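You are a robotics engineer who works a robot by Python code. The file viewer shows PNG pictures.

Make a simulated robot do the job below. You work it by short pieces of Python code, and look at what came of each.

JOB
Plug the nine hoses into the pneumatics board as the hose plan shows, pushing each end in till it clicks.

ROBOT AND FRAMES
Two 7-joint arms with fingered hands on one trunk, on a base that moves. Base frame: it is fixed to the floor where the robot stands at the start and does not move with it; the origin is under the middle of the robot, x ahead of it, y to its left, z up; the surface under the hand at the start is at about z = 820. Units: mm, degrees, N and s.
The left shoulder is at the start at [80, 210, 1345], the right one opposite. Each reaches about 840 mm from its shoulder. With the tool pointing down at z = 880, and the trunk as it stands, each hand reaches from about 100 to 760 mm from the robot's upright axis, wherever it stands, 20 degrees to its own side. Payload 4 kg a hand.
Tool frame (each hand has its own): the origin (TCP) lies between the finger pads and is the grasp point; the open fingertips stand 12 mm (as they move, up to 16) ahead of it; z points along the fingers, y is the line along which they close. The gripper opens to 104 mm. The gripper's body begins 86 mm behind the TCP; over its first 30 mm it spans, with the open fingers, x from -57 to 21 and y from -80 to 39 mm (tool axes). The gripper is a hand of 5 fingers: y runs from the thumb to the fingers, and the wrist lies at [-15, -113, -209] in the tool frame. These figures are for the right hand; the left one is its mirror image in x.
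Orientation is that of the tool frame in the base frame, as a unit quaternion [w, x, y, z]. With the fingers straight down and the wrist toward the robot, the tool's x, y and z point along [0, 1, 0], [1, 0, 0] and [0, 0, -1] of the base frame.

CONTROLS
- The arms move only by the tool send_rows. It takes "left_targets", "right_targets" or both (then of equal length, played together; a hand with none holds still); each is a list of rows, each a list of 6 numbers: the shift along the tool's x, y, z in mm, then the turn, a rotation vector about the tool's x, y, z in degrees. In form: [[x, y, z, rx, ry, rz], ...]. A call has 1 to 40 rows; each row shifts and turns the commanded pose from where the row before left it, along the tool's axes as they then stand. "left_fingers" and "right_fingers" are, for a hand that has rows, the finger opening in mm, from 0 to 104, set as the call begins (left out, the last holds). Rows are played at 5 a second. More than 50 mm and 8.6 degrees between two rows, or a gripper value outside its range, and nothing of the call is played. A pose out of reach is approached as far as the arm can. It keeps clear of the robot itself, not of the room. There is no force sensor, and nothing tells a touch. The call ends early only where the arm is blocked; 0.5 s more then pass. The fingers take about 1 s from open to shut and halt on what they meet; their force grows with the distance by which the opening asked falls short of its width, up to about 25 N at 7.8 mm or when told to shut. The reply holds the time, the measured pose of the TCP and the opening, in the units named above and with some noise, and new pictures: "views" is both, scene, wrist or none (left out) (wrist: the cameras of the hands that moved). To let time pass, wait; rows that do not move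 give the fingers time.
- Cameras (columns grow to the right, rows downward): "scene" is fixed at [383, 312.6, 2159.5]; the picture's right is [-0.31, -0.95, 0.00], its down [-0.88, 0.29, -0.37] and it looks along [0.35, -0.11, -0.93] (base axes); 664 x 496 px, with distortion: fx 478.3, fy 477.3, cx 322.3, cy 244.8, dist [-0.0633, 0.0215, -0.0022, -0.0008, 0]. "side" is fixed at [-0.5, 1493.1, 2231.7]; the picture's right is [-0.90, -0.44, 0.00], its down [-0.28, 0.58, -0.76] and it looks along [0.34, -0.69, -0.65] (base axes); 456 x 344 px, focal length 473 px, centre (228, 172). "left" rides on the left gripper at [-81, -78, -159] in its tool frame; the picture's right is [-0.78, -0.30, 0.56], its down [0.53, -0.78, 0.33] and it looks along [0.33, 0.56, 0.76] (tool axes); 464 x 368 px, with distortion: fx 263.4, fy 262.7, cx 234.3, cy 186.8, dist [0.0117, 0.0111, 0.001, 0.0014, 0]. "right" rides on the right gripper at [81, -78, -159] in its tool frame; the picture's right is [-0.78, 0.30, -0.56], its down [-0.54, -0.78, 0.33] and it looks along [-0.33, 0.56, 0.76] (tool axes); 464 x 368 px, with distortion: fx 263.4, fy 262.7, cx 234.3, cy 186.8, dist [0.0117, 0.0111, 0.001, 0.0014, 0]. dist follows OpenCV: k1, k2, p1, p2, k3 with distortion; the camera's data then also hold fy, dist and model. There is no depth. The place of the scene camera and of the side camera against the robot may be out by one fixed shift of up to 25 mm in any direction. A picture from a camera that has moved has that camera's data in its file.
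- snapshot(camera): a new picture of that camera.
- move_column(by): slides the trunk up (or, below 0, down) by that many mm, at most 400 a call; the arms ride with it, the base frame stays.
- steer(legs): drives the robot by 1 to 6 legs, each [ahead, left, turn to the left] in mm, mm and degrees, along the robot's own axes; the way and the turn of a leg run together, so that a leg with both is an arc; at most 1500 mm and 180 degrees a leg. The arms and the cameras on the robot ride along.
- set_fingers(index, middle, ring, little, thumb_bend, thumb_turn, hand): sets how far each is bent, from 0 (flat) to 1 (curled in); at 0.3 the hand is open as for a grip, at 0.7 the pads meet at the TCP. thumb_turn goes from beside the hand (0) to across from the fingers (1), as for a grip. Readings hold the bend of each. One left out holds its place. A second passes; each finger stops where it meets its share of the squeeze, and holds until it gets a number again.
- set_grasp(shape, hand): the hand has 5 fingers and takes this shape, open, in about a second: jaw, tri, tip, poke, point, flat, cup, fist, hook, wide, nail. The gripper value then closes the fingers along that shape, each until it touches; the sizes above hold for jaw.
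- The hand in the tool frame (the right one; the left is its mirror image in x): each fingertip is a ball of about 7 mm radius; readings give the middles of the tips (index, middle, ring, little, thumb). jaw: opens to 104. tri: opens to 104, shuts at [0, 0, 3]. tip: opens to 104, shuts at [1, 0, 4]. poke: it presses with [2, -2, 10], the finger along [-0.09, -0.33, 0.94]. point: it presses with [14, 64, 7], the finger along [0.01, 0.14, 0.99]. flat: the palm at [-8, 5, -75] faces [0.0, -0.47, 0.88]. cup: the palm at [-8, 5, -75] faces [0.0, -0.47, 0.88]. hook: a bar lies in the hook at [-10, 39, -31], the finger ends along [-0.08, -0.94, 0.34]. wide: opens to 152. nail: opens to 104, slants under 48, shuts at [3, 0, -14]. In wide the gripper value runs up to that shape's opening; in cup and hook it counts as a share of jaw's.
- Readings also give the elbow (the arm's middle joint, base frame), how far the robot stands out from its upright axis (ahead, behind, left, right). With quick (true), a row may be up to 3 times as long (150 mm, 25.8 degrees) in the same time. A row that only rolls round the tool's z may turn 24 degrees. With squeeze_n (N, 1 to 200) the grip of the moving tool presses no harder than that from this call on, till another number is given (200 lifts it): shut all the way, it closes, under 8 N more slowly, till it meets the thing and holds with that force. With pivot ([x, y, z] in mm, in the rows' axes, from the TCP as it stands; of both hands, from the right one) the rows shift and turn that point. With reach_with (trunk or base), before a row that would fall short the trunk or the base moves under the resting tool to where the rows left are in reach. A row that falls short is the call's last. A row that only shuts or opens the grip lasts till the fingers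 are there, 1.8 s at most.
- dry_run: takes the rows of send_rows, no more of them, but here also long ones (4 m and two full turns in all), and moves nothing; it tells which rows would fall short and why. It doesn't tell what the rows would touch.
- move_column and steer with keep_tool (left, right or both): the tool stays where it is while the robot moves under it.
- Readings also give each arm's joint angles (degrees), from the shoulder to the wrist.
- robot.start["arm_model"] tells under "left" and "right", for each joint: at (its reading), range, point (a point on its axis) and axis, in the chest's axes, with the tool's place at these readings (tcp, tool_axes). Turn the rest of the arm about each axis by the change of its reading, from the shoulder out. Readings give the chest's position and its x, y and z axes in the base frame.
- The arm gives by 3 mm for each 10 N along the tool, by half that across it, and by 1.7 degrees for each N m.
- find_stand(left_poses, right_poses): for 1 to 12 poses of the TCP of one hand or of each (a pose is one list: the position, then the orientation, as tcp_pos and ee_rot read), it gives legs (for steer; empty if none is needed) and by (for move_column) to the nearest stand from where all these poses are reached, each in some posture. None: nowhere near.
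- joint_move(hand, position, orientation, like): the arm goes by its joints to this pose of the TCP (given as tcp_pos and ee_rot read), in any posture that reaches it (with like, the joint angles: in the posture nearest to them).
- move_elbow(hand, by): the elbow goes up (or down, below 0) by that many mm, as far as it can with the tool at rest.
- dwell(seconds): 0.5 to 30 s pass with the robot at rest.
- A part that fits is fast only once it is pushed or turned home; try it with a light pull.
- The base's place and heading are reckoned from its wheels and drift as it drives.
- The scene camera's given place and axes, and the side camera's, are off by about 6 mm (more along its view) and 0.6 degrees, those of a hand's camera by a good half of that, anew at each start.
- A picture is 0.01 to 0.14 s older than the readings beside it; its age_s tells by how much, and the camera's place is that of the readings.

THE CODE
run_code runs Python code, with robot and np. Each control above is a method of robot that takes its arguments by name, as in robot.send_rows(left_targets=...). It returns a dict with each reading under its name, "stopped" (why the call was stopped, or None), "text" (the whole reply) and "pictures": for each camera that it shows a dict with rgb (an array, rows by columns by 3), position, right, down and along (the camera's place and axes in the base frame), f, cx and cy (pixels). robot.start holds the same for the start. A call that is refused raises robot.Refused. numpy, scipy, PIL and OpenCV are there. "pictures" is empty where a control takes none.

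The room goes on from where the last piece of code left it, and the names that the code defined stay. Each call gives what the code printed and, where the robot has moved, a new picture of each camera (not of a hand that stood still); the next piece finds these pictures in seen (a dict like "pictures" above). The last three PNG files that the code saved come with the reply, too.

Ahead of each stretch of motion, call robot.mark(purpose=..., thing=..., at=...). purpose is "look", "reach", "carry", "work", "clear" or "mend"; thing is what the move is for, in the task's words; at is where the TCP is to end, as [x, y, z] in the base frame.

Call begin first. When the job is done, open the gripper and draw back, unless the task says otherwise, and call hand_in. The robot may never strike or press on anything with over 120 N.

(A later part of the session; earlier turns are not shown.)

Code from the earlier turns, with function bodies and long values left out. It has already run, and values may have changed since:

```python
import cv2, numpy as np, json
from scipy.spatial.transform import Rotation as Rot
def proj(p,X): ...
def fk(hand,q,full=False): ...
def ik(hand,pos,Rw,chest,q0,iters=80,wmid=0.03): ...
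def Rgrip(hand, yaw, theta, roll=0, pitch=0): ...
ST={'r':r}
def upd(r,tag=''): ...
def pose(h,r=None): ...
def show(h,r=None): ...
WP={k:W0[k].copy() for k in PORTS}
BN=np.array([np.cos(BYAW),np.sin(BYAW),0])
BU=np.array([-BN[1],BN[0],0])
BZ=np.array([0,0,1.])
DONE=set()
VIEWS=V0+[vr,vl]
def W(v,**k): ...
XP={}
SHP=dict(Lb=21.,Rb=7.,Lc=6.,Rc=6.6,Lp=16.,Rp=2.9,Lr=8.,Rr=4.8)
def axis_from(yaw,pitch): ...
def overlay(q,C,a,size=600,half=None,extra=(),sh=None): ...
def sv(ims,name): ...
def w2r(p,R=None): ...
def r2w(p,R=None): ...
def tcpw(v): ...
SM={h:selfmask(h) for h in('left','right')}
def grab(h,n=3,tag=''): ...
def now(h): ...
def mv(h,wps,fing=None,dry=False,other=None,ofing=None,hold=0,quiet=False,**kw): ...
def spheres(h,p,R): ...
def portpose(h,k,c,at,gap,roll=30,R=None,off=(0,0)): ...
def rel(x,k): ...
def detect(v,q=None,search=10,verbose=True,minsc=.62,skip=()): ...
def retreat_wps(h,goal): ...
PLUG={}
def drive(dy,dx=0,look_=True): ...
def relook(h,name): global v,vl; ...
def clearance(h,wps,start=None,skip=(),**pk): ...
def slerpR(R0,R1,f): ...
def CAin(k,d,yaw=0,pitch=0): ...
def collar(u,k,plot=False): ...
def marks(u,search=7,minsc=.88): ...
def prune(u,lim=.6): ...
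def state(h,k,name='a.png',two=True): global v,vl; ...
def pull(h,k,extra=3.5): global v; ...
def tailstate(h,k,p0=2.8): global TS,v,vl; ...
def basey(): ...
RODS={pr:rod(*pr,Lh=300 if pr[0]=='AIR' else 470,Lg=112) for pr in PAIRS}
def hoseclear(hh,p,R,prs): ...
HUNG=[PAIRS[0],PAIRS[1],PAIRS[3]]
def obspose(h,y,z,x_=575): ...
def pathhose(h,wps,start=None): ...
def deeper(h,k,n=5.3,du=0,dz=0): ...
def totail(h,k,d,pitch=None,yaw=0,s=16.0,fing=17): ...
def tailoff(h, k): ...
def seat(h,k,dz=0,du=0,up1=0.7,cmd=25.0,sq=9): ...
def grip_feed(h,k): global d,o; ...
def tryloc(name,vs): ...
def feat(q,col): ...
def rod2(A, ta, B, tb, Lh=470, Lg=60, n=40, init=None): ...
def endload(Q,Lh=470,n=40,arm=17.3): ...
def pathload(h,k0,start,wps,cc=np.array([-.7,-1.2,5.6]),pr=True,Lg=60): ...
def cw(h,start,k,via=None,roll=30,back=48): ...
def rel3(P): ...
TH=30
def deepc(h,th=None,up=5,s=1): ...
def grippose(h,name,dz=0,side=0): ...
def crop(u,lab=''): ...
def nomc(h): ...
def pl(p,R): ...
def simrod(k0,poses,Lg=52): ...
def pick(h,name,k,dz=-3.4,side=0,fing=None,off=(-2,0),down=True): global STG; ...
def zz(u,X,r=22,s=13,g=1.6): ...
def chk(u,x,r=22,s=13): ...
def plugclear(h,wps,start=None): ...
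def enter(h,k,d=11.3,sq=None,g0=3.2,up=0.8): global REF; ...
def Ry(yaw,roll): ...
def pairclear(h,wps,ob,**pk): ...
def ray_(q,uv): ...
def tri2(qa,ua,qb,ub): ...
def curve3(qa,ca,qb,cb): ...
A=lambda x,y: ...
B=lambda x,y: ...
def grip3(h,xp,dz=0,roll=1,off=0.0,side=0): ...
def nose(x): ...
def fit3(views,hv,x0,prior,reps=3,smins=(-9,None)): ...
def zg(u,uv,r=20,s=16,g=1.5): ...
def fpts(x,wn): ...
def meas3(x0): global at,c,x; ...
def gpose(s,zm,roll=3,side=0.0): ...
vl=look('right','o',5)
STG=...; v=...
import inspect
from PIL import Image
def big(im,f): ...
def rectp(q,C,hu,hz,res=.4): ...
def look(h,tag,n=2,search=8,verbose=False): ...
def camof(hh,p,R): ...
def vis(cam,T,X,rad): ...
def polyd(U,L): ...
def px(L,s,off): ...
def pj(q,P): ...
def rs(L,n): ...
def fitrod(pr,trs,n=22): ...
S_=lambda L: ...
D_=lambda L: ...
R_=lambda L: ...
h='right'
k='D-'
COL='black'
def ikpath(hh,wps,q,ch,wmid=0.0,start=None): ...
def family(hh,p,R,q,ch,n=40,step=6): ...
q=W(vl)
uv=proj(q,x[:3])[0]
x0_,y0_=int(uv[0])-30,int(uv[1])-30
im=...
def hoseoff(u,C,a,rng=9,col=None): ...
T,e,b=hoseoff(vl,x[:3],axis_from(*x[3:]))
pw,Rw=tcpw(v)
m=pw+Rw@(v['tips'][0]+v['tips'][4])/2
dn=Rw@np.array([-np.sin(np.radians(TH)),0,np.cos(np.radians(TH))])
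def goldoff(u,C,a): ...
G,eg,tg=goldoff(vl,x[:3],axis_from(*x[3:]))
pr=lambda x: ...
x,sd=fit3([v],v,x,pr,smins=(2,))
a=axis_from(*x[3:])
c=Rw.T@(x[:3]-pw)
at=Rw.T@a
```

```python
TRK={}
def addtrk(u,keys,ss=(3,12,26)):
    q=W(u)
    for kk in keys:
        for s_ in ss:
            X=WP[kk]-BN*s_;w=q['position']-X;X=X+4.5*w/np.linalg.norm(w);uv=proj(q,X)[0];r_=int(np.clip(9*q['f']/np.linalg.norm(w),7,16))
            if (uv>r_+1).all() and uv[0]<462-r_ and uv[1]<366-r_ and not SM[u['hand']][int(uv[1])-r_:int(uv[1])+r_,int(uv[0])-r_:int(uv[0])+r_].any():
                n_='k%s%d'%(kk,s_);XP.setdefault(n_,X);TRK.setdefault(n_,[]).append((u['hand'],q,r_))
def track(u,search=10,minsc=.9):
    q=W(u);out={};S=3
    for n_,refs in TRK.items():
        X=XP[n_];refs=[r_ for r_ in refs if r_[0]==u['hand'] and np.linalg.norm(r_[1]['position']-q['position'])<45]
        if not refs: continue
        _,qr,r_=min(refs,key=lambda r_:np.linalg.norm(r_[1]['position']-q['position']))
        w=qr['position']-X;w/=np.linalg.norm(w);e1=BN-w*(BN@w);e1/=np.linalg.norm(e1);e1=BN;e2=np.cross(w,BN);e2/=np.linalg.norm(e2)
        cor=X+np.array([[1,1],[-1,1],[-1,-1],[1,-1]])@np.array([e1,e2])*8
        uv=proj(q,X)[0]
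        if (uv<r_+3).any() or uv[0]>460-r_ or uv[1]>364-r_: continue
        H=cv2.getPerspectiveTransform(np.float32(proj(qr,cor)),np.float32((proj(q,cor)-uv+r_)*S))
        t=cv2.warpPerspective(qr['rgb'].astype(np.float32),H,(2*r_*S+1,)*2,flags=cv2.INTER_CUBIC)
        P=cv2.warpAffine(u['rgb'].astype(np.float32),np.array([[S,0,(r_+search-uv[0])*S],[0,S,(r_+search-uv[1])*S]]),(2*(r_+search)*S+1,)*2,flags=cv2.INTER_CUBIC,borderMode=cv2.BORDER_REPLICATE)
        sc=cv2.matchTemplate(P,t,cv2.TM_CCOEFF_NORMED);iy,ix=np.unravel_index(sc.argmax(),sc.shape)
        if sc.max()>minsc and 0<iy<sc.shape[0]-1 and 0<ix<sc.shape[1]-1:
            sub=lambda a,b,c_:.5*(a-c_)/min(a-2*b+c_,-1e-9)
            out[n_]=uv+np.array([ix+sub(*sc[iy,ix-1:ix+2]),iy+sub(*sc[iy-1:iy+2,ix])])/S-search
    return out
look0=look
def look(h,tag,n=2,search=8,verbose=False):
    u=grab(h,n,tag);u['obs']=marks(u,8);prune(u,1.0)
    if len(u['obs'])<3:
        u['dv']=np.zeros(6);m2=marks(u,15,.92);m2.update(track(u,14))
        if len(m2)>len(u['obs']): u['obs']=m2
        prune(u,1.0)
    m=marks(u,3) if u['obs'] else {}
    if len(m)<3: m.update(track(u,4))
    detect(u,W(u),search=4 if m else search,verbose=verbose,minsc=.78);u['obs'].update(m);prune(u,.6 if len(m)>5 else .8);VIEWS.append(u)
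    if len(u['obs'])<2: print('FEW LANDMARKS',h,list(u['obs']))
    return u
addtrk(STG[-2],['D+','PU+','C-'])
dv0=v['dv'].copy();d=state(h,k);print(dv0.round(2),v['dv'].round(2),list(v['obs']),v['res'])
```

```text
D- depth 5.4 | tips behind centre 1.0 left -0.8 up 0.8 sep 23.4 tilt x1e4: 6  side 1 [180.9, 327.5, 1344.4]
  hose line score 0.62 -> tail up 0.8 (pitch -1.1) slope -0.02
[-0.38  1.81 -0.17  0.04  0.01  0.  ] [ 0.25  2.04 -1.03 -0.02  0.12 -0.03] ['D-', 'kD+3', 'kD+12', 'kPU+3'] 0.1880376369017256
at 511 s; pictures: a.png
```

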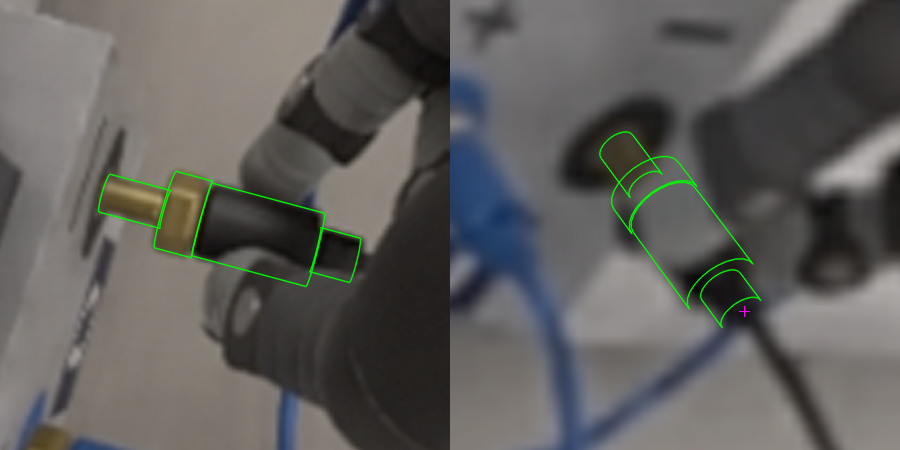

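```python
addtrk(v,['D+','PU+'])
d=deeper(h,k,3.4,0.5,0.6);print(list(v['obs']),v['tips'][[0,4]])
```

```text
2 rows err [ 1.6 -1.5  0.4] [ 0.09 -0.   -0.01]
D- depth 9.4 | tips behind centre 1.5 left -0.0 up 0.7 sep 23.0 tilt x1e4: 4  side 2 [181.2, 327.5, 1344.4]
  hose line score 0.61 -> tail up 0.8 (pitch -1.1) slope -0.04
['kD+3', 'kD+12', 'kPU+3', 'kPU+12', 'kPU+26'] [[ -0.7  11.9   4.8]
 [ -1.9 -11.    3.6]]
at 512 s; pictures: scene, right, side, a.png
```

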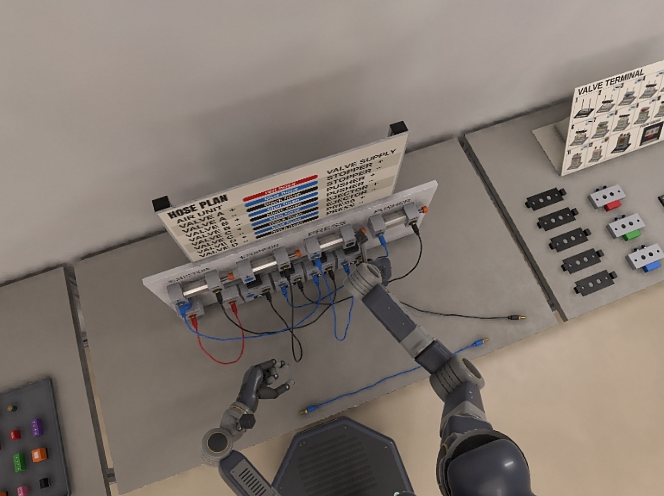

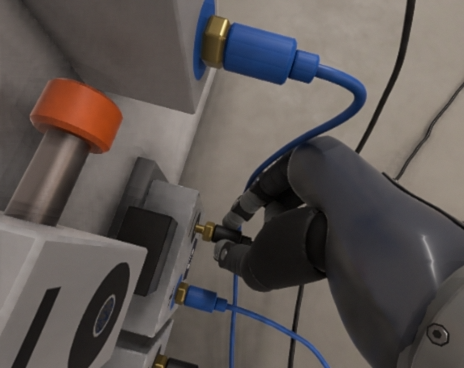

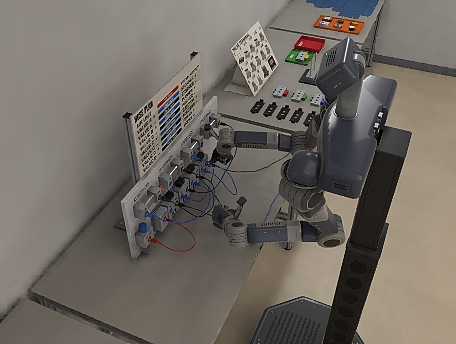

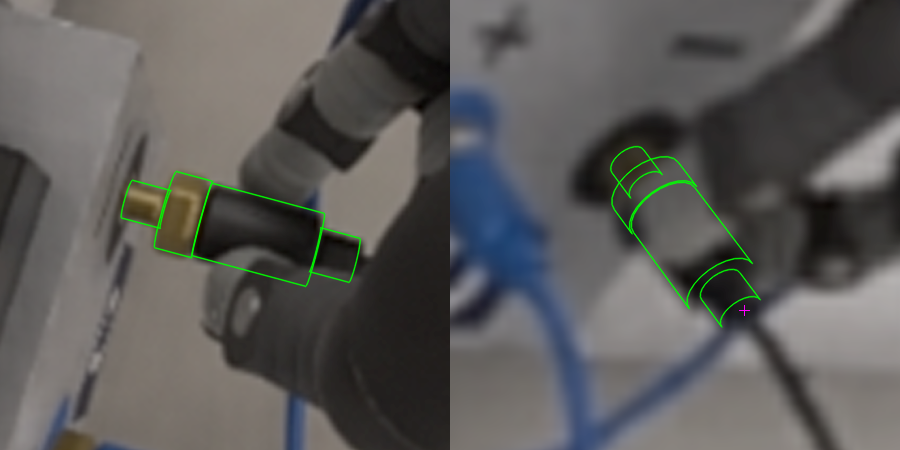

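```python
addtrk(v,['D+','PU+'])
d=totail(h,k,d,1.6,1)
```

```text
D- depth 9.2 yaw 0.1 pitch 0.0 (scores 0.69 0.51) | tips behind 15.9 left 0.4 up 0.3 -> off pinch plane 0.2 sep 33.7 | vs axis left 0.4 up 0.3 tilt x1e4: 2  side 0 [182.8, 328.1, 1346.9]
at 514 s; pictures: scene, right, side, a.png
```

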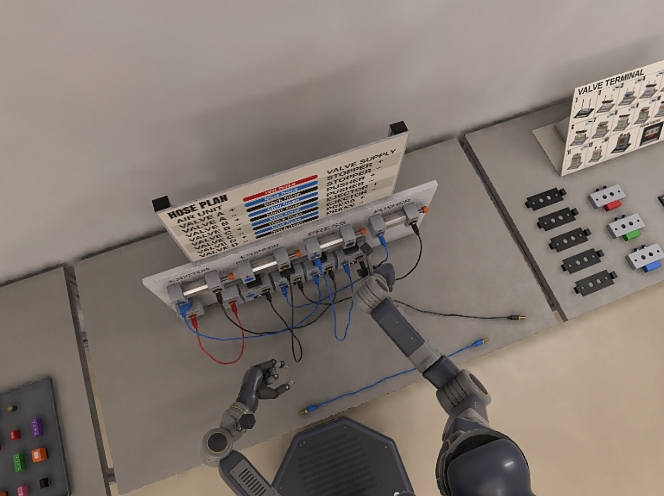

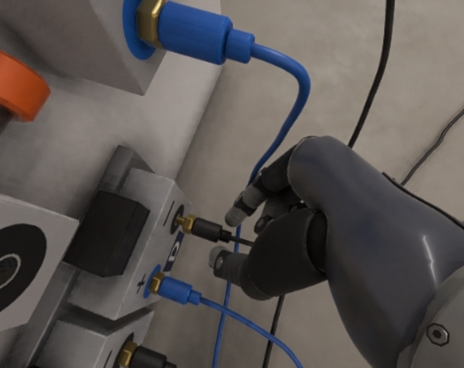

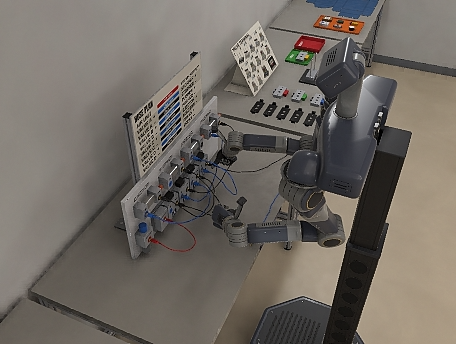

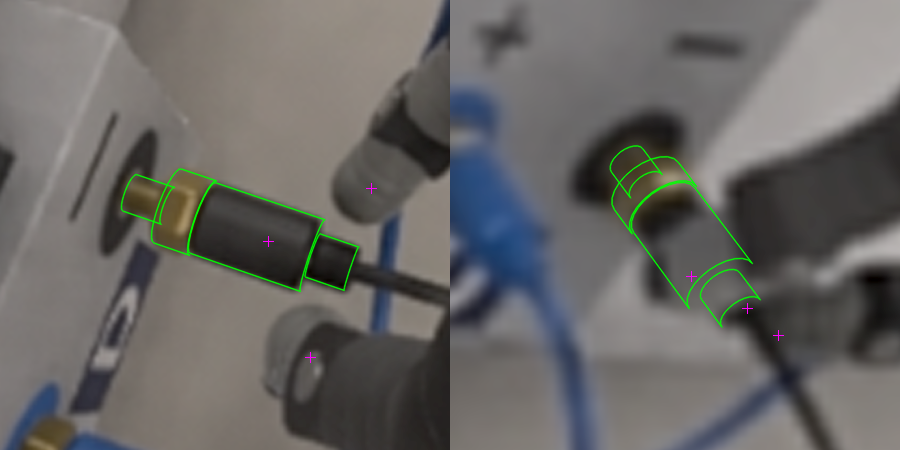

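```python
TS['l']=TS['l']+TS['nrm']*0.6;TS['yp'][1]=0.9
ok=grip_feed(h,k)
```

```text
fix [ 0.3 -0.1 -0.8]
1 rows err [-1.3 -0.6  1.5] [-0.06  0.05 -0.23]
D- depth 9.1 | tips behind centre 16.6 left -0.4 up 0.6 sep 17.4 tilt x1e4: 5  side 2 [182.4, 327.9, 1346.9]
  hose line score 0.60 -> tail up 0.2 (pitch -0.3) slope -0.02
  tail off axis: left -0.3 up 0.1 (scores 0.67 0.60)
use [-0.2 -0.8]
2 rows err [-2.1 -1.6  0.7] [ 0.04 -0.05 -0.1 ]
D- depth 9.8 | tips behind centre 16.2 left -0.7 up 1.2 sep 17.4 tilt x1e4: 11  side 3 [180.9, 328.2, 1344.0]
  hose line score 0.55 -> tail up 1.9 (pitch -2.6) slope -0.08
  tail off axis: left -0.6 up 1.1 (scores 0.68 0.55)
at 517 s; pictures: scene, right, side, a.png
```

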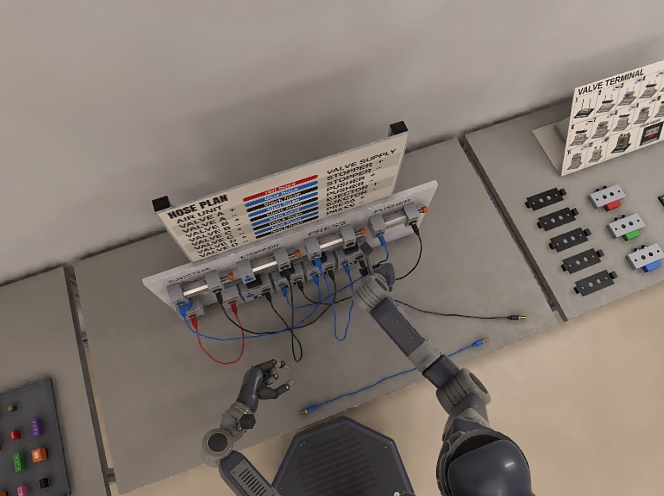

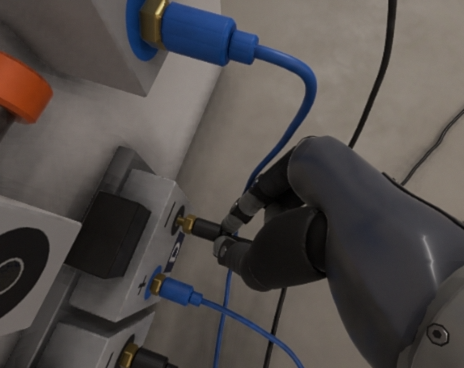

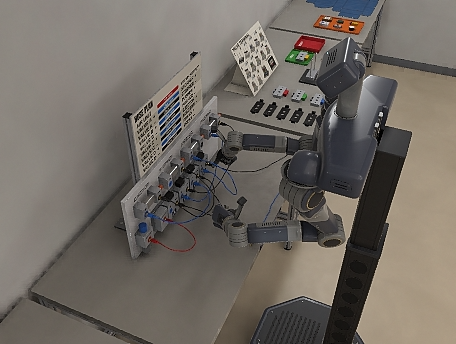

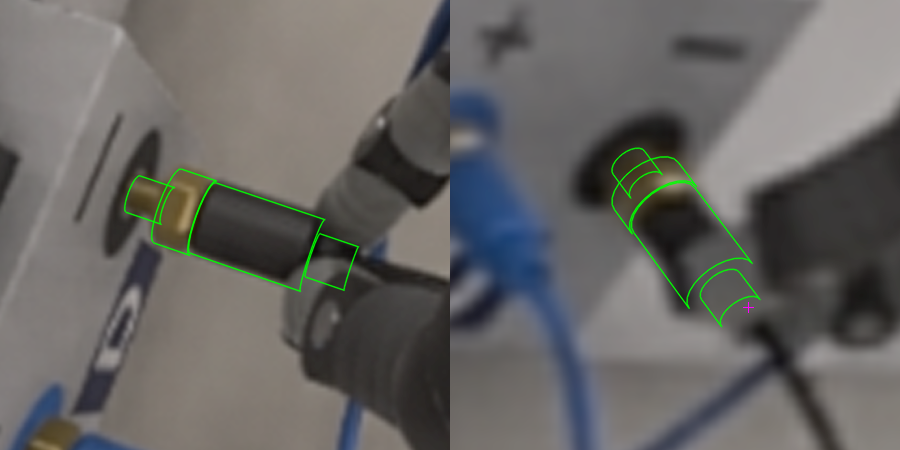

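```python
d=seat(h,k,-1.0,0.9,up1=0.6);o=tailoff(h,k);print(list(v['obs']))
```

```text
push 13.6 lateral [-0.   0.9 -1. ]
D- depth 15.5 | tips behind centre 14.5 left -0.7 up -0.0 sep 17.8 tilt x1e4: 38  side 1 [176.9, 328.3, 1344.6]
  hose line score 0.51 -> tail up 1.0 (pitch -1.6) slope -0.08
  tail off axis: left -0.8 up 0.1 (scores 0.65 0.52)
['mD+', 'mD-', 'lD']
at 518 s; pictures: scene, right, side, a.png
```

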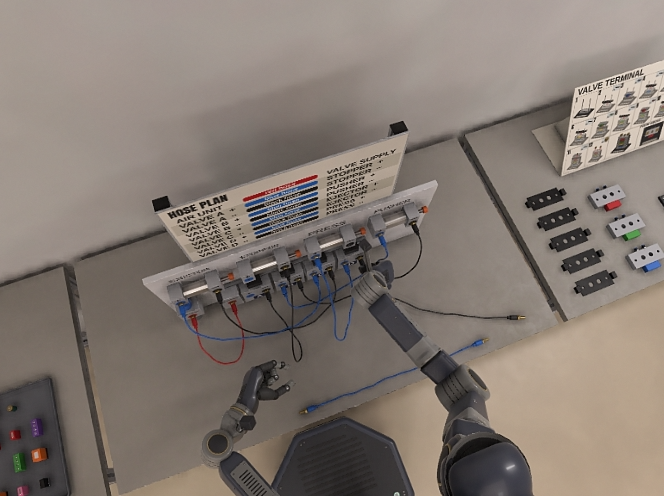

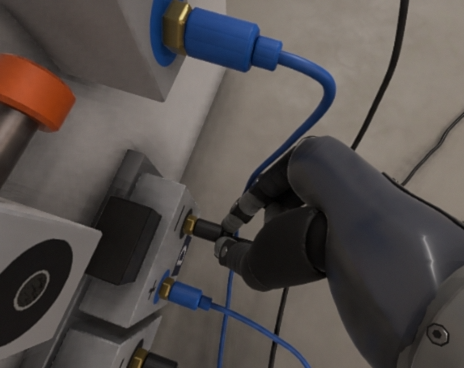

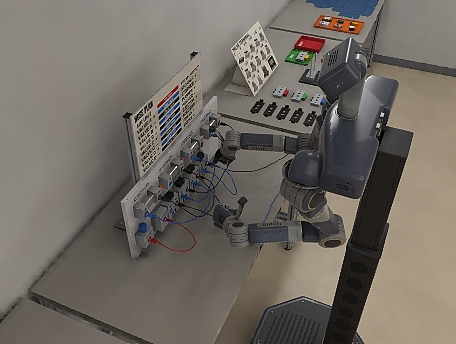

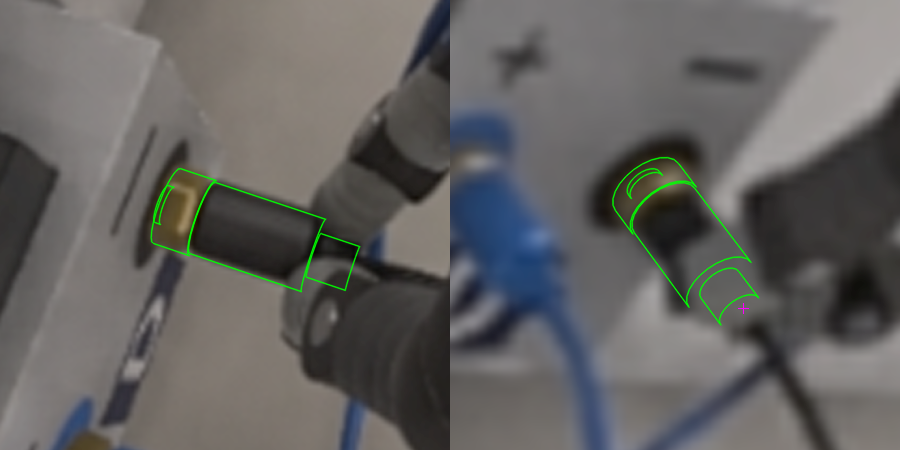

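```python
d=pull(h,k,3);print(len(DONE))
cR,aR=nomc('right')
for roll in (-10,0,10,18,26,34,42):
    p,R=portpose('right','A+',cR,aR,-5,roll=roll);X,rad=spheres('right',p,R)
    print(roll,hoseclear('right',p,R,HUNG),[(kk,(np.linalg.norm((X-WP[kk])+np.outer(np.clip(-(X-WP[kk])@BN,0,36),BN),axis=1)-rad-6.5).min().round()) for kk in('SUP','A-','EJ-')])
for pr in [('C-','EJ-'),('C+','EJ+'),('A-','ST-'),('AIR','SUP')]: print(pr,RODS[pr][::3].round().astype(int).tolist())
print(WP['A+'],WP['ST+'])
```

```text
4 rows err [14.3  1.3  0.9] [ 0.08 -1.01  0.25]
after pull D- 15.4 3 tilt x1e4: -9  side 2 [184.1, 327.3, 1345.2]
15
-10 [(-9, 'C-', 8), (-2, 'C+', 15), (25, 'A-', 0)] [('SUP', np.float64(21.0)), ('A-', np.float64(21.0)), ('EJ-', np.float64(33.0))]
0 [(0, 'C-', 15), (18, 'C+', 14), (23, 'A-', 10)] [('SUP', np.float64(24.0)), ('A-', np.float64(21.0)), ('EJ-', np.float64(31.0))]
10 [(4, 'C-', 15), (18, 'A-', 10), (18, 'C+', 14)] [('SUP', np.float64(25.0)), ('A-', np.float64(16.0)), ('EJ-', np.float64(36.0))]
18 [(13, 'A-', 10), (14, 'C-', 14), (19, 'C+', 14)] [('SUP', np.float64(26.0)), ('A-', np.float64(12.0)), ('EJ-', np.float64(43.0))]
26 [(9, 'A-', 10), (14, 'C-', 14), (19, 'C+', 14)] [('SUP', np.float64(28.0)), ('A-', np.float64(9.0)), ('EJ-', np.float64(53.0))]
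34 [(5, 'A-', 10), (14, 'C-', 14), (17, 'C+', 9)] [('SUP', np.float64(29.0)), ('A-', np.float64(7.0)), ('EJ-', np.float64(65.0))]
42 [(3, 'A-', 10), (12, 'C+', 9), (15, 'C-', 14)] [('SUP', np.float64(31.0)), ('A-', np.float64(4.0)), ('EJ-', np.float64(79.0))]
('C-', 'EJ-') [[770, 176, 906], [737, 181, 897], [712, 200, 885], [696, 229, 873], [685, 261, 862], [681, 295, 859], [680, 329, 869], [680, 359, 887], [681, 386, 909], [683, 411, 934], [689, 431, 961], [701, 447, 990], [718, 461, 1017], [748, 469, 1033]]
('C+', 'EJ+') [[769, 221, 906], [735, 229, 905], [707, 249, 900], [689, 279, 897], [680, 312, 900], [676, 346, 905], [676, 380, 914], [678, 412, 926], [680, 444, 941], [684, 474, 958], [688, 503, 977], [698, 529, 997], [715, 551, 1018], [744, 562, 1033]]
('A-', 'ST-') [[763, 360, 906], [730, 350, 899], [700, 336, 886], [670, 327, 869], [639, 328, 852], [608, 326, 862], [589, 334, 888], [589, 329, 923], [602, 322, 955], [626, 321, 980], [657, 321, 998], [687, 311, 1013], [720, 301, 1024], [754, 295, 1032]]
('AIR', 'SUP') [[755, 568, 906], [725, 568, 902], [697, 566, 894], [670, 556, 885], [650, 536, 877], [643, 508, 874], [652, 481, 877], [674, 463, 885], [701, 455, 894], [730, 455, 902], [759, 457, 906]]
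[796.35346728 406.37091639 905.96296569] [ 797.01700192  390.24396967 1035.70120809]
at 519 s; pictures: scene, right, left, side, a.png
```

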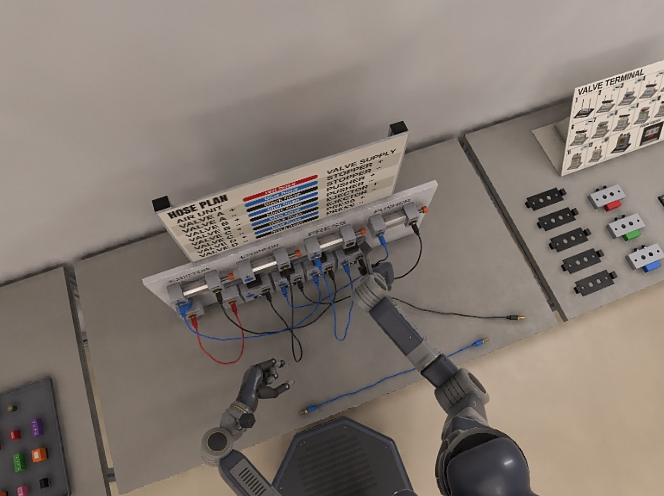

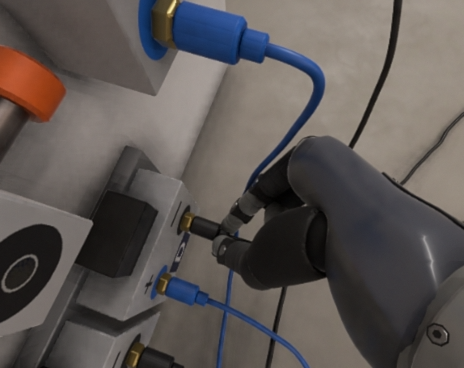

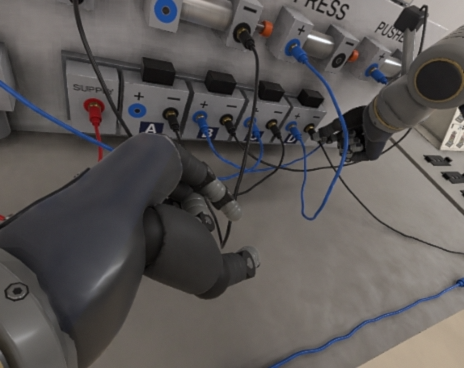

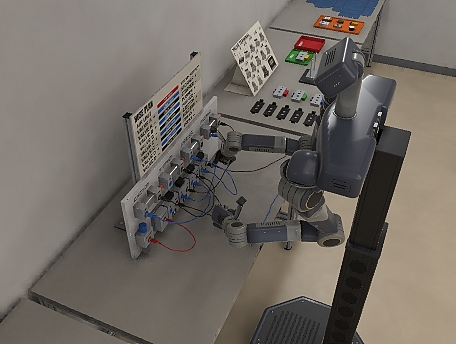

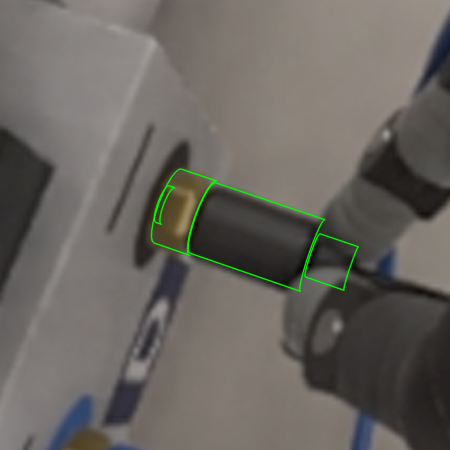

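```python
h='right'
r=ST['r'];qR=np.array(r['right_joint angles']);ch=np.r_[r2w(r['chest position']),0];b0=basey()
def Ryh(hh,yaw,roll): return Rgrip(hh,yaw,TH,roll)
def qend(hh,wps,q,ch,start):
    o_=ikpath(hh,wps,q,ch,start=start);return np.array(o_[-1][0],float),o_
peA,ReA=portpose('right','A+',cR,aR,5.5,roll=15)
carA=[(np.array([472,385,853.]),Ry(88,3)),(np.array([495,440,872.]),Ry(75,8)),(np.array([550,455,912.]),Ry(48,14)),(np.array([625,425,962.]),Ry(18,16)),(np.array([700,408,968.]),Ry(4,15)),(peA-BN*20+BZ*30,ReA),(peA,ReA)]
for bx in (150,180):
  for by in (560,600,640,680):
    sh=np.array([bx,by,0])-b0;sh[2]=0
    goal=obspose('right',345-sh[1],1010,500-sh[0])
    wps=retreat_wps(h,goal);wps.insert(2,(np.array([640,50,1010.]),slerpR(wps[1][1],goal[1],.4)))
    q,o1=qend(h,wps,qR,ch,now(h));ch2=ch+np.r_[sh,0];p,R=grippose(h,'L9',0)
    q2,o2=qend(h,[(p+[0,3,45],R),(p,R)],q,ch2,(goal[0]+sh,goal[1]));q3,o3=qend(h,carA,q2,ch2,(p,R))
    print(bx,by,'goal',q.astype(int),'pick',q2.astype(int),o2[-1][2],'q1',[o_[0][0] for o_ in o3][::2],'port',q3.astype(int),max(o_[1] for o_ in o1+o2+o3))
```

```text
150 560 goal [ 101   -8  -45  103   60 -107  -20] pick [ 96 -23 -30  94  32 -84 -62] [234, 484, 1077] q1 [95, 93, 95, 99, 95, 96, 105, 105, 105] port [105 -51 -90  71 -72 -48  94] 161
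150 600 goal [ 103    1  -48   98   67 -106  -19] pick [103 -17 -35  90  34 -88 -62] [243, 491, 1063] q1 [102, 99, 100, 105, 103, 103, 105, 105, 105] port [105 -48 -90  75 -64 -48  85] 182
150 640 goal [ 103   10  -49   91   74 -104  -18] pick [105  -8 -39  85  38 -88 -60] [234, 489, 1051] q1 [105, 102, 102, 105, 105, 105, 105, 105, 105] port [105 -45 -90  79 -57 -49  77] 208
150 680 goal [ 101   19  -49   84   80 -102  -19] pick [105   1 -42  79  44 -88 -57] [221, 484, 1045] q1 [105, 104, 104, 105, 105, 105, 105, 105, 105] port [105 -43 -90  81 -49 -50  69] 239
180 560 goal [ 100  -12  -37  106   58 -113  -25] pick [ 93 -25 -22  96  33 -87 -67] [262, 494, 1082] q1 [92, 91, 95, 95, 89, 90, 99, 105, 105] port [105 -49 -89  76 -69 -50  93] 108
180 600 goal [ 105   -3  -41  100   64 -113  -22] pick [102 -19 -28  92  33 -92 -68] [276, 502, 1067] q1 [102, 99, 101, 105, 99, 98, 105, 105, 105] port [105 -45 -89  79 -61 -51  86] 132
180 640 goal [ 105    6  -43   94   70 -111  -21] pick [105 -11 -32  87  36 -93 -65] [270, 502, 1054] q1 [105, 103, 103, 105, 105, 105, 105, 105, 105] port [105 -42 -90  82 -54 -51  79] 161
180 680 goal [ 104   15  -45   86   76 -109  -21] pick [105  -2 -34  81  41 -92 -63] [257, 499, 1046] q1 [105, 104, 104, 105, 105, 105, 105, 105, 105] port [105 -39 -90  85 -46 -52  71] 194
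at 519 s; pictures: none, as the robot has not moved
```

```python
p,R=grippose(h,'L9',0)
for bx,by in ((165,540),(165,600)):
    ch2=ch+np.r_[bx-b0[0],by-b0[1],0,0];q=ik(h,p,R,ch2,[8,-23,11,96,49,-53,-30])[0]
    for f_ in family(h,p,R,q,ch2,n=24)[::2]:
        q3,o3=qend(h,carA,np.array(f_[1],float),ch2,(p,R));print(bx,by,f_[1],f_[2],'q1',[o_[0][0] for o_ in o3][::3],'port',q3.astype(int),o3[-1][2],max(o_[1] for o_ in o3))
```

```text
165 540 [105, -31, -29, 96, 26, -87, -71] [280, 495, 1097] q1 [104, 101, 93, 88, 99, 105] port [105 -51 -89  72 -74 -49  98] [287, 560, 1158] 126
165 540 [91, -27, -24, 96, 33, -83, -65] [240, 484, 1087] q1 [90, 90, 92, 88, 99, 105] port [105 -51 -89  72 -74 -49  98] [287, 560, 1158] 126
165 540 [62, -24, -10, 96, 42, -76, -54] [179, 451, 1078] q1 [62, 65, 81, 88, 99, 105] port [105 -51 -89  72 -74 -49  98] [287, 560, 1158] 126
165 540 [34, -23, 7, 96, 50, -67, -46] [133, 407, 1077] q1 [33, 39, 59, 79, 99, 105] port [105 -51 -89  72 -74 -49  98] [287, 560, 1158] 126
165 540 [-9, -30, 28, 96, 61, -51, -33] [83, 312, 1092] q1 [-9, 4, 21, 32, 28, 14] port [ 13  34 -55  68  -7 -84 140] [398, 277, 1091] 0
165 540 [-36, -39, 34, 96, 69, -35, -22] [77, 219, 1121] q1 [-35, -12, 3, 8, 7, 2] port [  1  28 -33  68 -18 -82 132] [374, 315, 1074] 0
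165 540 [-60, -50, 33, 96, 73, -16, -7] [116, 127, 1164] q1 [-56, -22, -8, -4, -4, -5] port [ -6  27 -21  68 -23 -81 128] [364, 334, 1069] 0
165 540 [-72, -56, 30, 96, 59, -5, 18] [158, 86, 1192] q1 [-65, -27, -13, -9, -9, -9] port [ -9  26 -15  68 -25 -80 127] [361, 343, 1068] 0
165 600 [105, -18, -33, 91, 32, -90, -66] [264, 498, 1066] q1 [104, 101, 105, 100, 105, 105] port [105 -47 -90  77 -63 -49  86] [283, 605, 1139] 157
165 600 [83, -15, -18, 91, 39, -86, -60] [228, 485, 1061] q1 [82, 81, 90, 100, 105, 105] port [105 -47 -90  77 -63 -49  86] [283, 605, 1139] 157
165 600 [55, -14, 2, 91, 46, -81, -55] [193, 465, 1059] q1 [54, 53, 65, 82, 105, 105] port [105 -47 -90  77 -63 -50  86] [283, 605, 1139] 157
165 600 [26, -16, 22, 91, 52, -76, -50] [161, 440, 1061] q1 [26, 26, 37, 49, 50, 28] port [ 27  34 -62  72  -4 -81 135] [380, 302, 1091] 0
165 600 [-15, -26, 44, 91, 65, -61, -40] [104, 365, 1081] q1 [-14, -5, 7, 13, 12, 8] port [  8  25 -27  72 -20 -78 122] [352, 366, 1065] 0
165 600 [-39, -39, 46, 91, 79, -44, -33] [83, 275, 1119] q1 [-38, -24, -9, -4, -4, -4] port [ -4  23  -9  72 -25 -76 117] [344, 394, 1061] 0
165 600 [-59, -52, 41, 91, 97, -25, -32] [106, 186, 1172] q1 [-61, -38, -21, -16, -15, -13] port [-13  23   4  72 -29 -74 114] [341, 413, 1061] 0
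165 600 [-71, -60, 35, 91, 123, -13, -46] [145, 140, 1209] q1 [-74, -104, -105, -68, -59, -45] port [-43  30  51  72 134  65 -79] [336, 496, 1079] 75
at 519 s; pictures: none, as the robot has not moved
```

```python
sh=np.array([170,600,0])-b0;sh[2]=0;ch2=ch+np.r_[sh,0]
p0,R0=now(h);dv_=R0@np.array([-np.sin(np.radians(TH)),0,np.cos(np.radians(TH))])
wr=[(p0-7*dv_-2*BN,R0),(p0-38*dv_-18*BN+BU*6,R0),(np.array([660,75,985.]),Ry(10,18)),(np.array([590,60,1000.]),Rgrip(h,28,36,14))]
pathhose(h,wr);clearance(h,wr,skip=('D-',));mv(h,wr,dry=True)
qa_,o1=qend(h,wr,qR,ch,now(h));print(qa_)
goal=obspose('right',335-sh[1],985,490-sh[0]);print(goal[0])
qg=ik(h,*goal,ch,[-15,-26,44,91,65,-61,-40],wmid=0)[0]
for f_ in family(h,*goal,qg,ch,n=18):
    q2,o2=qend(h,[(p+[0,3,45],R),(p,R)],np.array(f_[1],float),ch2,(goal[0]+sh,goal[1]));q3,o3=qend(h,carA,q2,ch2,(p,R))
    print(f_[1],f_[2],'pick',q2.astype(int),o2[-1][2],'port',q3.astype(int),max(o_[1] for o_ in o2+o3))
```

```text
right hose clearance along path [-9, 0, -2, 17, 49, 76, 94, 100]
clear: board (29.0, 0, 4) table 82 other hand 218 plugs (21.6, 'D+', 0, 4)
8 rows: every row is in reach
[ 77. -23. -48. 124.  -3. -71.  41.]
[499.76514463  56.86001434 985.        ]
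[49, -1, 13, 95, 65, -110, -26] [246, 135, 1046] pick [ 46 -15   9  91  48 -80 -54] [186, 460, 1060] port [105 -46 -90  78 -62 -50  86] 149
[36, -2, 25, 95, 65, -110, -26] [245, 134, 1046] pick [ 32 -16  19  91  51 -77 -51] [170, 448, 1061] port [105 -46 -90  78 -62 -50  86] 149
[23, -2, 38, 95, 66, -109, -26] [242, 133, 1046] pick [ 19 -17  27  91  54 -74 -49] [153, 432, 1064] port [ 27  32 -61  73  -6 -81 134] 0
[10, -2, 50, 95, 66, -109, -26] [239, 131, 1046] pick [  7 -20  34  91  58 -70 -46] [136, 414, 1068] port [ 21  28 -49  73 -12 -80 129] 0
[-3, -3, 62, 95, 67, -107, -25] [234, 128, 1046] pick [ -3 -22  39  91  61 -66 -44] [122, 395, 1073] port [ 16  26 -40  73 -15 -79 126] 0
[-16, -6, 73, 95, 70, -105, -24] [220, 119, 1047] pick [ -9 -24  42  91  64 -64 -42] [113, 381, 1078] port [ 13  25 -35  73 -17 -79 124] 0
[-35, -22, 76, 95, 86, -88, -21] [152, 60, 1069] pick [-19 -28  45  91  68 -58 -39] [99, 353, 1088] port [  8  24 -28  73 -20 -78 122] 0
[-41, -32, 72, 95, 96, -78, -21] [124, 19, 1093] pick [-28 -33  46  91  73 -52 -37] [89, 319, 1101] port [  4  23 -21  73 -22 -78 120] 0
[-47, -41, 68, 95, 105, -69, -23] [108, -23, 1123] pick [-38 -39  46  91  79 -44 -34] [84, 278, 1121] port [ -2  22 -13  73 -24 -77 118] 0
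[-52, -50, 63, 95, 115, -60, -26] [102, -63, 1157] pick [-49 -46  44  91  88 -34 -32] [90, 228, 1148] port [ -7  22  -5  73 -27 -76 116] 0
[-57, -57, 58, 95, 126, -52, -32] [107, -97, 1191] pick [-59 -54  40  91 100 -23 -34] [111, 180, 1179] port [-11  22   1  73 -28 -75 115] 0
[-63, -64, 53, 95, 138, -47, -39] [120, -126, 1223] pick [-63 -56  38  91 106 -19 -36] [121, 166, 1190] port [-44  29  51  73 135  66 -79] 72
at 519 s; pictures: scene, side
```

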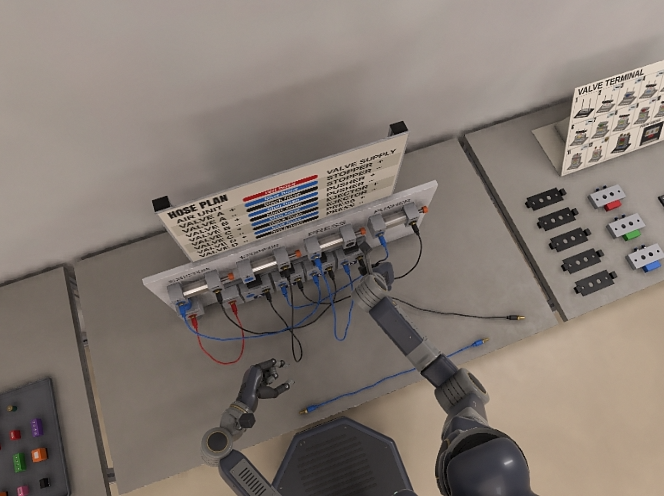

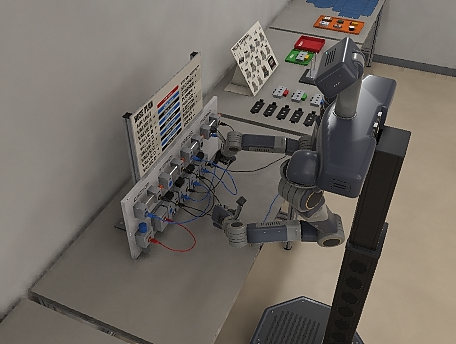

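```python
goal=(np.array([495,40,985.]),Rgrip(h,90,48))
qg=ik(h,*goal,ch,[-28,-16,70,95,78,-90,-24],wmid=0)[0];print(qg.round())
def jpath(hh,qa,qb,ch):
    out=[]
    for t in np.linspace(0,1,9):
        pp,RR,pts,axs=fk(hh,qa+(qb-qa)*t,True);pp=pp+ch[:3];out.append((pp.round().astype(int).tolist(),hoseclear(hh,pp,RR,HUNG)[0][0],(pts[3]+ch[:3]).round().astype(int).tolist()))
    return out
wr3=wr[:2]+[(np.array([640,72,990.]),Ry(10,18))]
q3_,_=qend(h,wr3,qR,ch,now(h));print(q3_)
for o_ in jpath(h,q3_,qg,ch): print(o_)
q2,o2=qend(h,[(p+[0,3,45],R),(p,R)],qg,ch2,(goal[0]+sh,goal[1]));q3,o3=qend(h,carA,q2,ch2,(p,R));print(q2,q3,max(o_[1] for o_ in o2+o3))
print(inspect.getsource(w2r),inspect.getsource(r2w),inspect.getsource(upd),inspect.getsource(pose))
```

```text
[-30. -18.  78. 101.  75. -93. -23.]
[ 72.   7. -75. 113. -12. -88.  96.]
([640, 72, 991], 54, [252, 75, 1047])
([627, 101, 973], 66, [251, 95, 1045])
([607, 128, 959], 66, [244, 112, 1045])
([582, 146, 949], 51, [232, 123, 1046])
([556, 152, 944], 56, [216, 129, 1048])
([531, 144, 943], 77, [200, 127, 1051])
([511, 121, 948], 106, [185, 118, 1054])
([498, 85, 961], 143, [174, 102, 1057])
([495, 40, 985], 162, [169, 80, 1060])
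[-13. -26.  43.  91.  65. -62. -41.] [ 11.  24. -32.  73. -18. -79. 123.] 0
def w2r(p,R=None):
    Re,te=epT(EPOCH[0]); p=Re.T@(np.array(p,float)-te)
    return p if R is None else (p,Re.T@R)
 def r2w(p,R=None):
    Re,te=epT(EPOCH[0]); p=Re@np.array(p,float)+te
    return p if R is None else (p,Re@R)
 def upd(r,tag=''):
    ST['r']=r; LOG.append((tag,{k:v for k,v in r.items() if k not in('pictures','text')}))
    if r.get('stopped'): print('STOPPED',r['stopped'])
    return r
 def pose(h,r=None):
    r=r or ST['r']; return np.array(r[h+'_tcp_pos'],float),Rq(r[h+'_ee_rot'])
at 519 s; pictures: none, as the robot has not moved
```

```python
def jmove(hh,p,R,like):
    pr_,Rr=w2r(p,R);q_=Rot.from_matrix(Rr).as_quat()
    r=upd(robot.joint_move(hand=hh,position=[float(t) for t in pr_],orientation=[float(q_[3]),float(q_[0]),float(q_[1]),float(q_[2])],like=[float(t) for t in like]),'jmove');show(hh);return r
robot.mark(purpose='clear',thing='hose end in VALVE D -',at=[float(t) for t in w2r(wr3[-1][0])])
mv(h,wr3,fing=22)
u=look(h,'off',2);print('collar',collar(u,'D-'))
name='L9';k='A+';COL='blue'
robot.mark(purpose='reach',thing='blue hose end for VALVE A +',at=[float(t) for t in w2r(PLUG[name][:3])])
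jmove(h,*goal,qg)
dy=600-basey()[1];dx=175-basey()[0]
for hh in('left','right'):
    p,R=now(hh);print(hh,[hoseclear(hh,p+np.array([dx,dy,0])*t,R,HUNG)[0][0] for t in np.linspace(0,1,10)])
```

```text
6 rows err [-2.3 -2.6  0.9] [-0.11 -0.28  0.01]
right t 521.0 pos [628.5  56.5 990.9] w 19.6 tips [0.3, 18.4, 4.0] [-0.6, -18.5, 3.0] q [ 81.   2. -77. 115. -14. -86.  90.] el [ 238.  105. 1045.]
collar 14.2
right t 525.8 pos [483.8  32.3 983.6] w 19.6 tips [0.3, 18.4, 4.0] [-0.6, -18.5, 3.0] q [-29. -17.  80. 101.  75. -95. -23.] el [ 167.   90. 1059.]
left [53, 76, 97, 100, 104, 111, 123, 136, 147, 161]
right [163, 161, 138, 117, 101, 90, 78, 74, 76, 75]
at 526 s; pictures: scene, right, side
```

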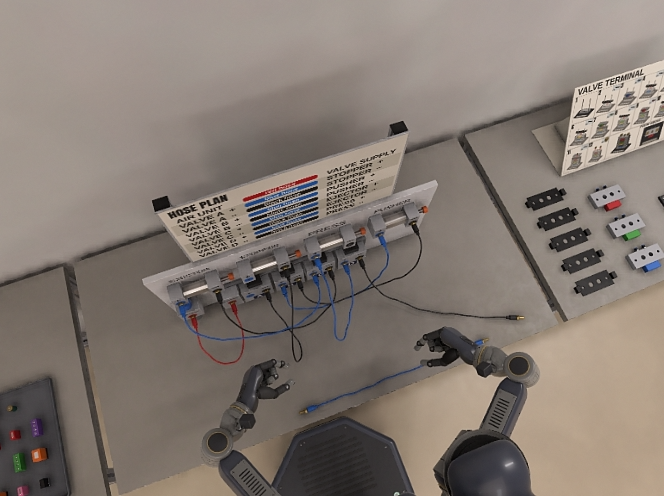

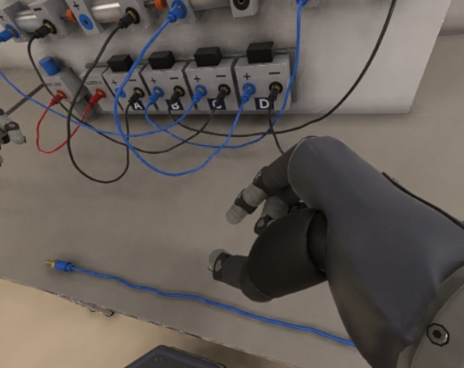

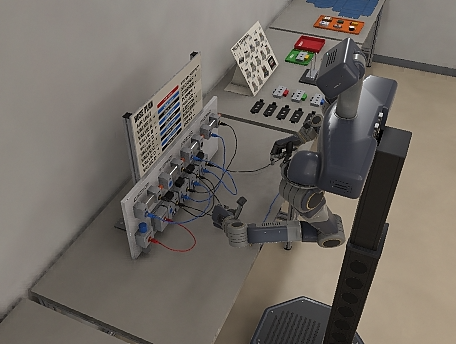

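```python
sv([overlay(W(u),*CAin(kk,15.5),450,sh=dict(SHP,Lp=1.05)) for kk in('D-','D+')],'b.png');print([(kk,collar(u,kk)) for kk in('D-','D+','C-')],list(u['obs']))
vs=drive(dy,dx)
tryloc(name,vs[::-1])
print(basey(),now('left')[0],now('right')[0])
```

```text
[('D-', 14.2), ('D+', 14.8), ('C-', 14.3)] ['mD+', 'mD-', 'lC', 'lD']
base [179.3, 606.1, -0.9] t 528.2
epoch 15 [-11.25  -6.19   2.29] was [-11.81  -5.01   2.23] [19, 9] max res 0.23
plug [466.47 339.   826.97  91.95  -0.04] sd [0.08 0.26 0.15 0.34 0.2 ] rms 9.8
L9 moved by [ 2.5 -0.8 -0.   2.3]
[168.05490853 599.91349082   0.        ] [537.96251044 639.97466747 985.45432968] [480.35887344 316.07058844 984.94195199]
at 528 s; pictures: scene, right, left, side, b.png, a.png
```

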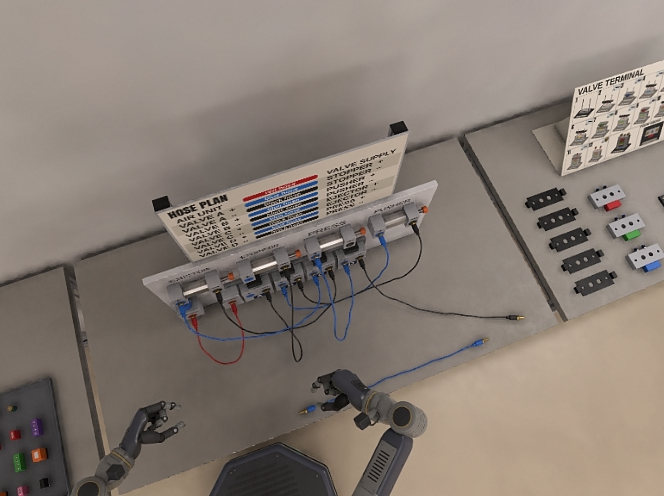

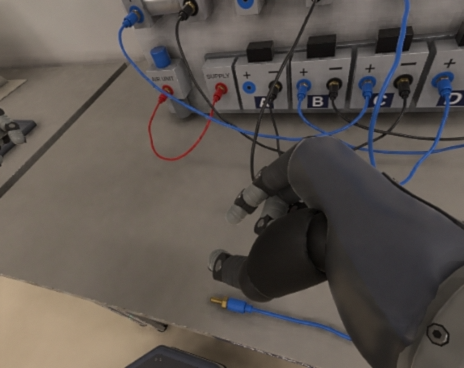

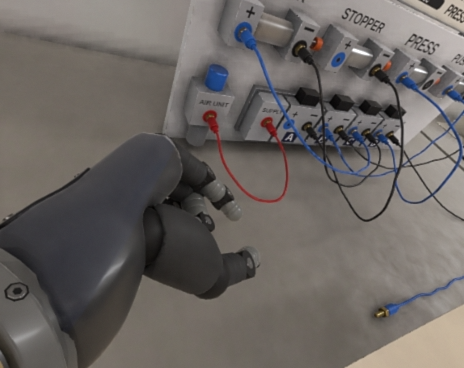

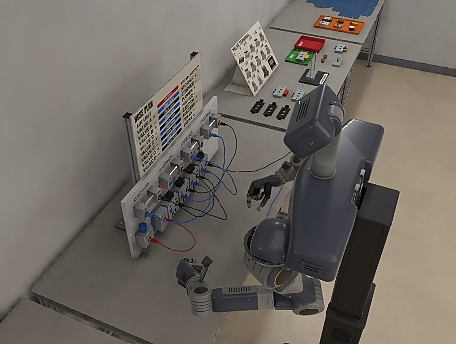

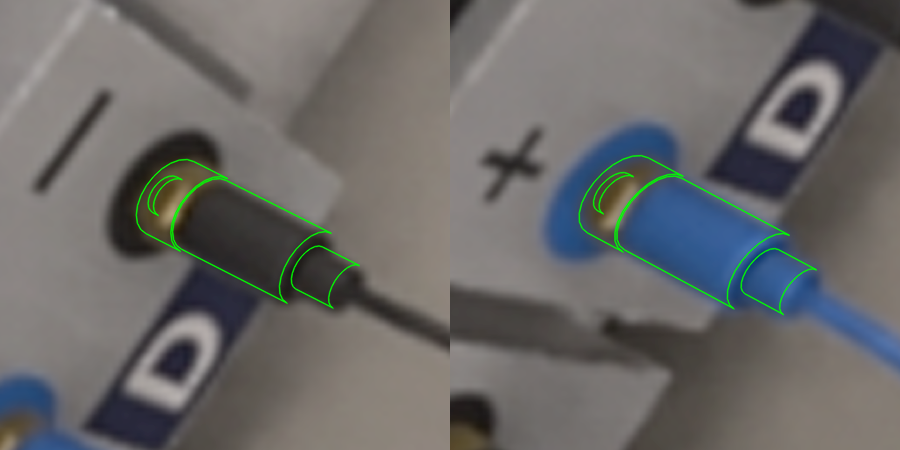

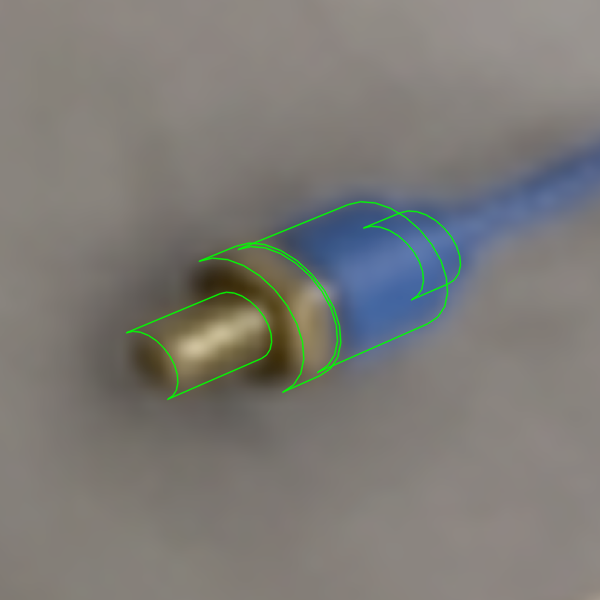

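```python
p,R=grippose(h,name,16);wps=[(p+[0,-2,45],R),(p,R)]
pathhose(h,wps);clearance(h,wps);d_=mv(h,wps,dry=True)
if 'every row' in d_['text']:
    mv(h,wps,fing=19,squeeze_n=5);relook(h,name)
```

```text
right hose clearance along path [85, 87, 87, 83, 78, 77]
clear: board (280.1, 0, 3) table 17 other hand 299 plugs (238.4, 'ST-', 0, 3)
6 rows: every row is in reach
6 rows err [-1.5 -3.6  1.5] [ 0.17 -0.04 -0.06]
right t 530.5 pos [466.1 325.  849.7] w 17.9 tips [0.3, 17.8, 5.2] [0.3, -17.1, 3.2] q [-13. -25.  47.  94.  65. -67. -40.] el [ 117.  378. 1077.]
FEW LANDMARKS right []
plug [466.68 338.7  826.97  92.8   -0.02] sd [0.07 0.05 0.14 0.2  0.19] rms 8.1
L9 moved by [ 0.2 -0.3 -0.   0.8]
at 531 s; pictures: scene, right, side, c.png
```

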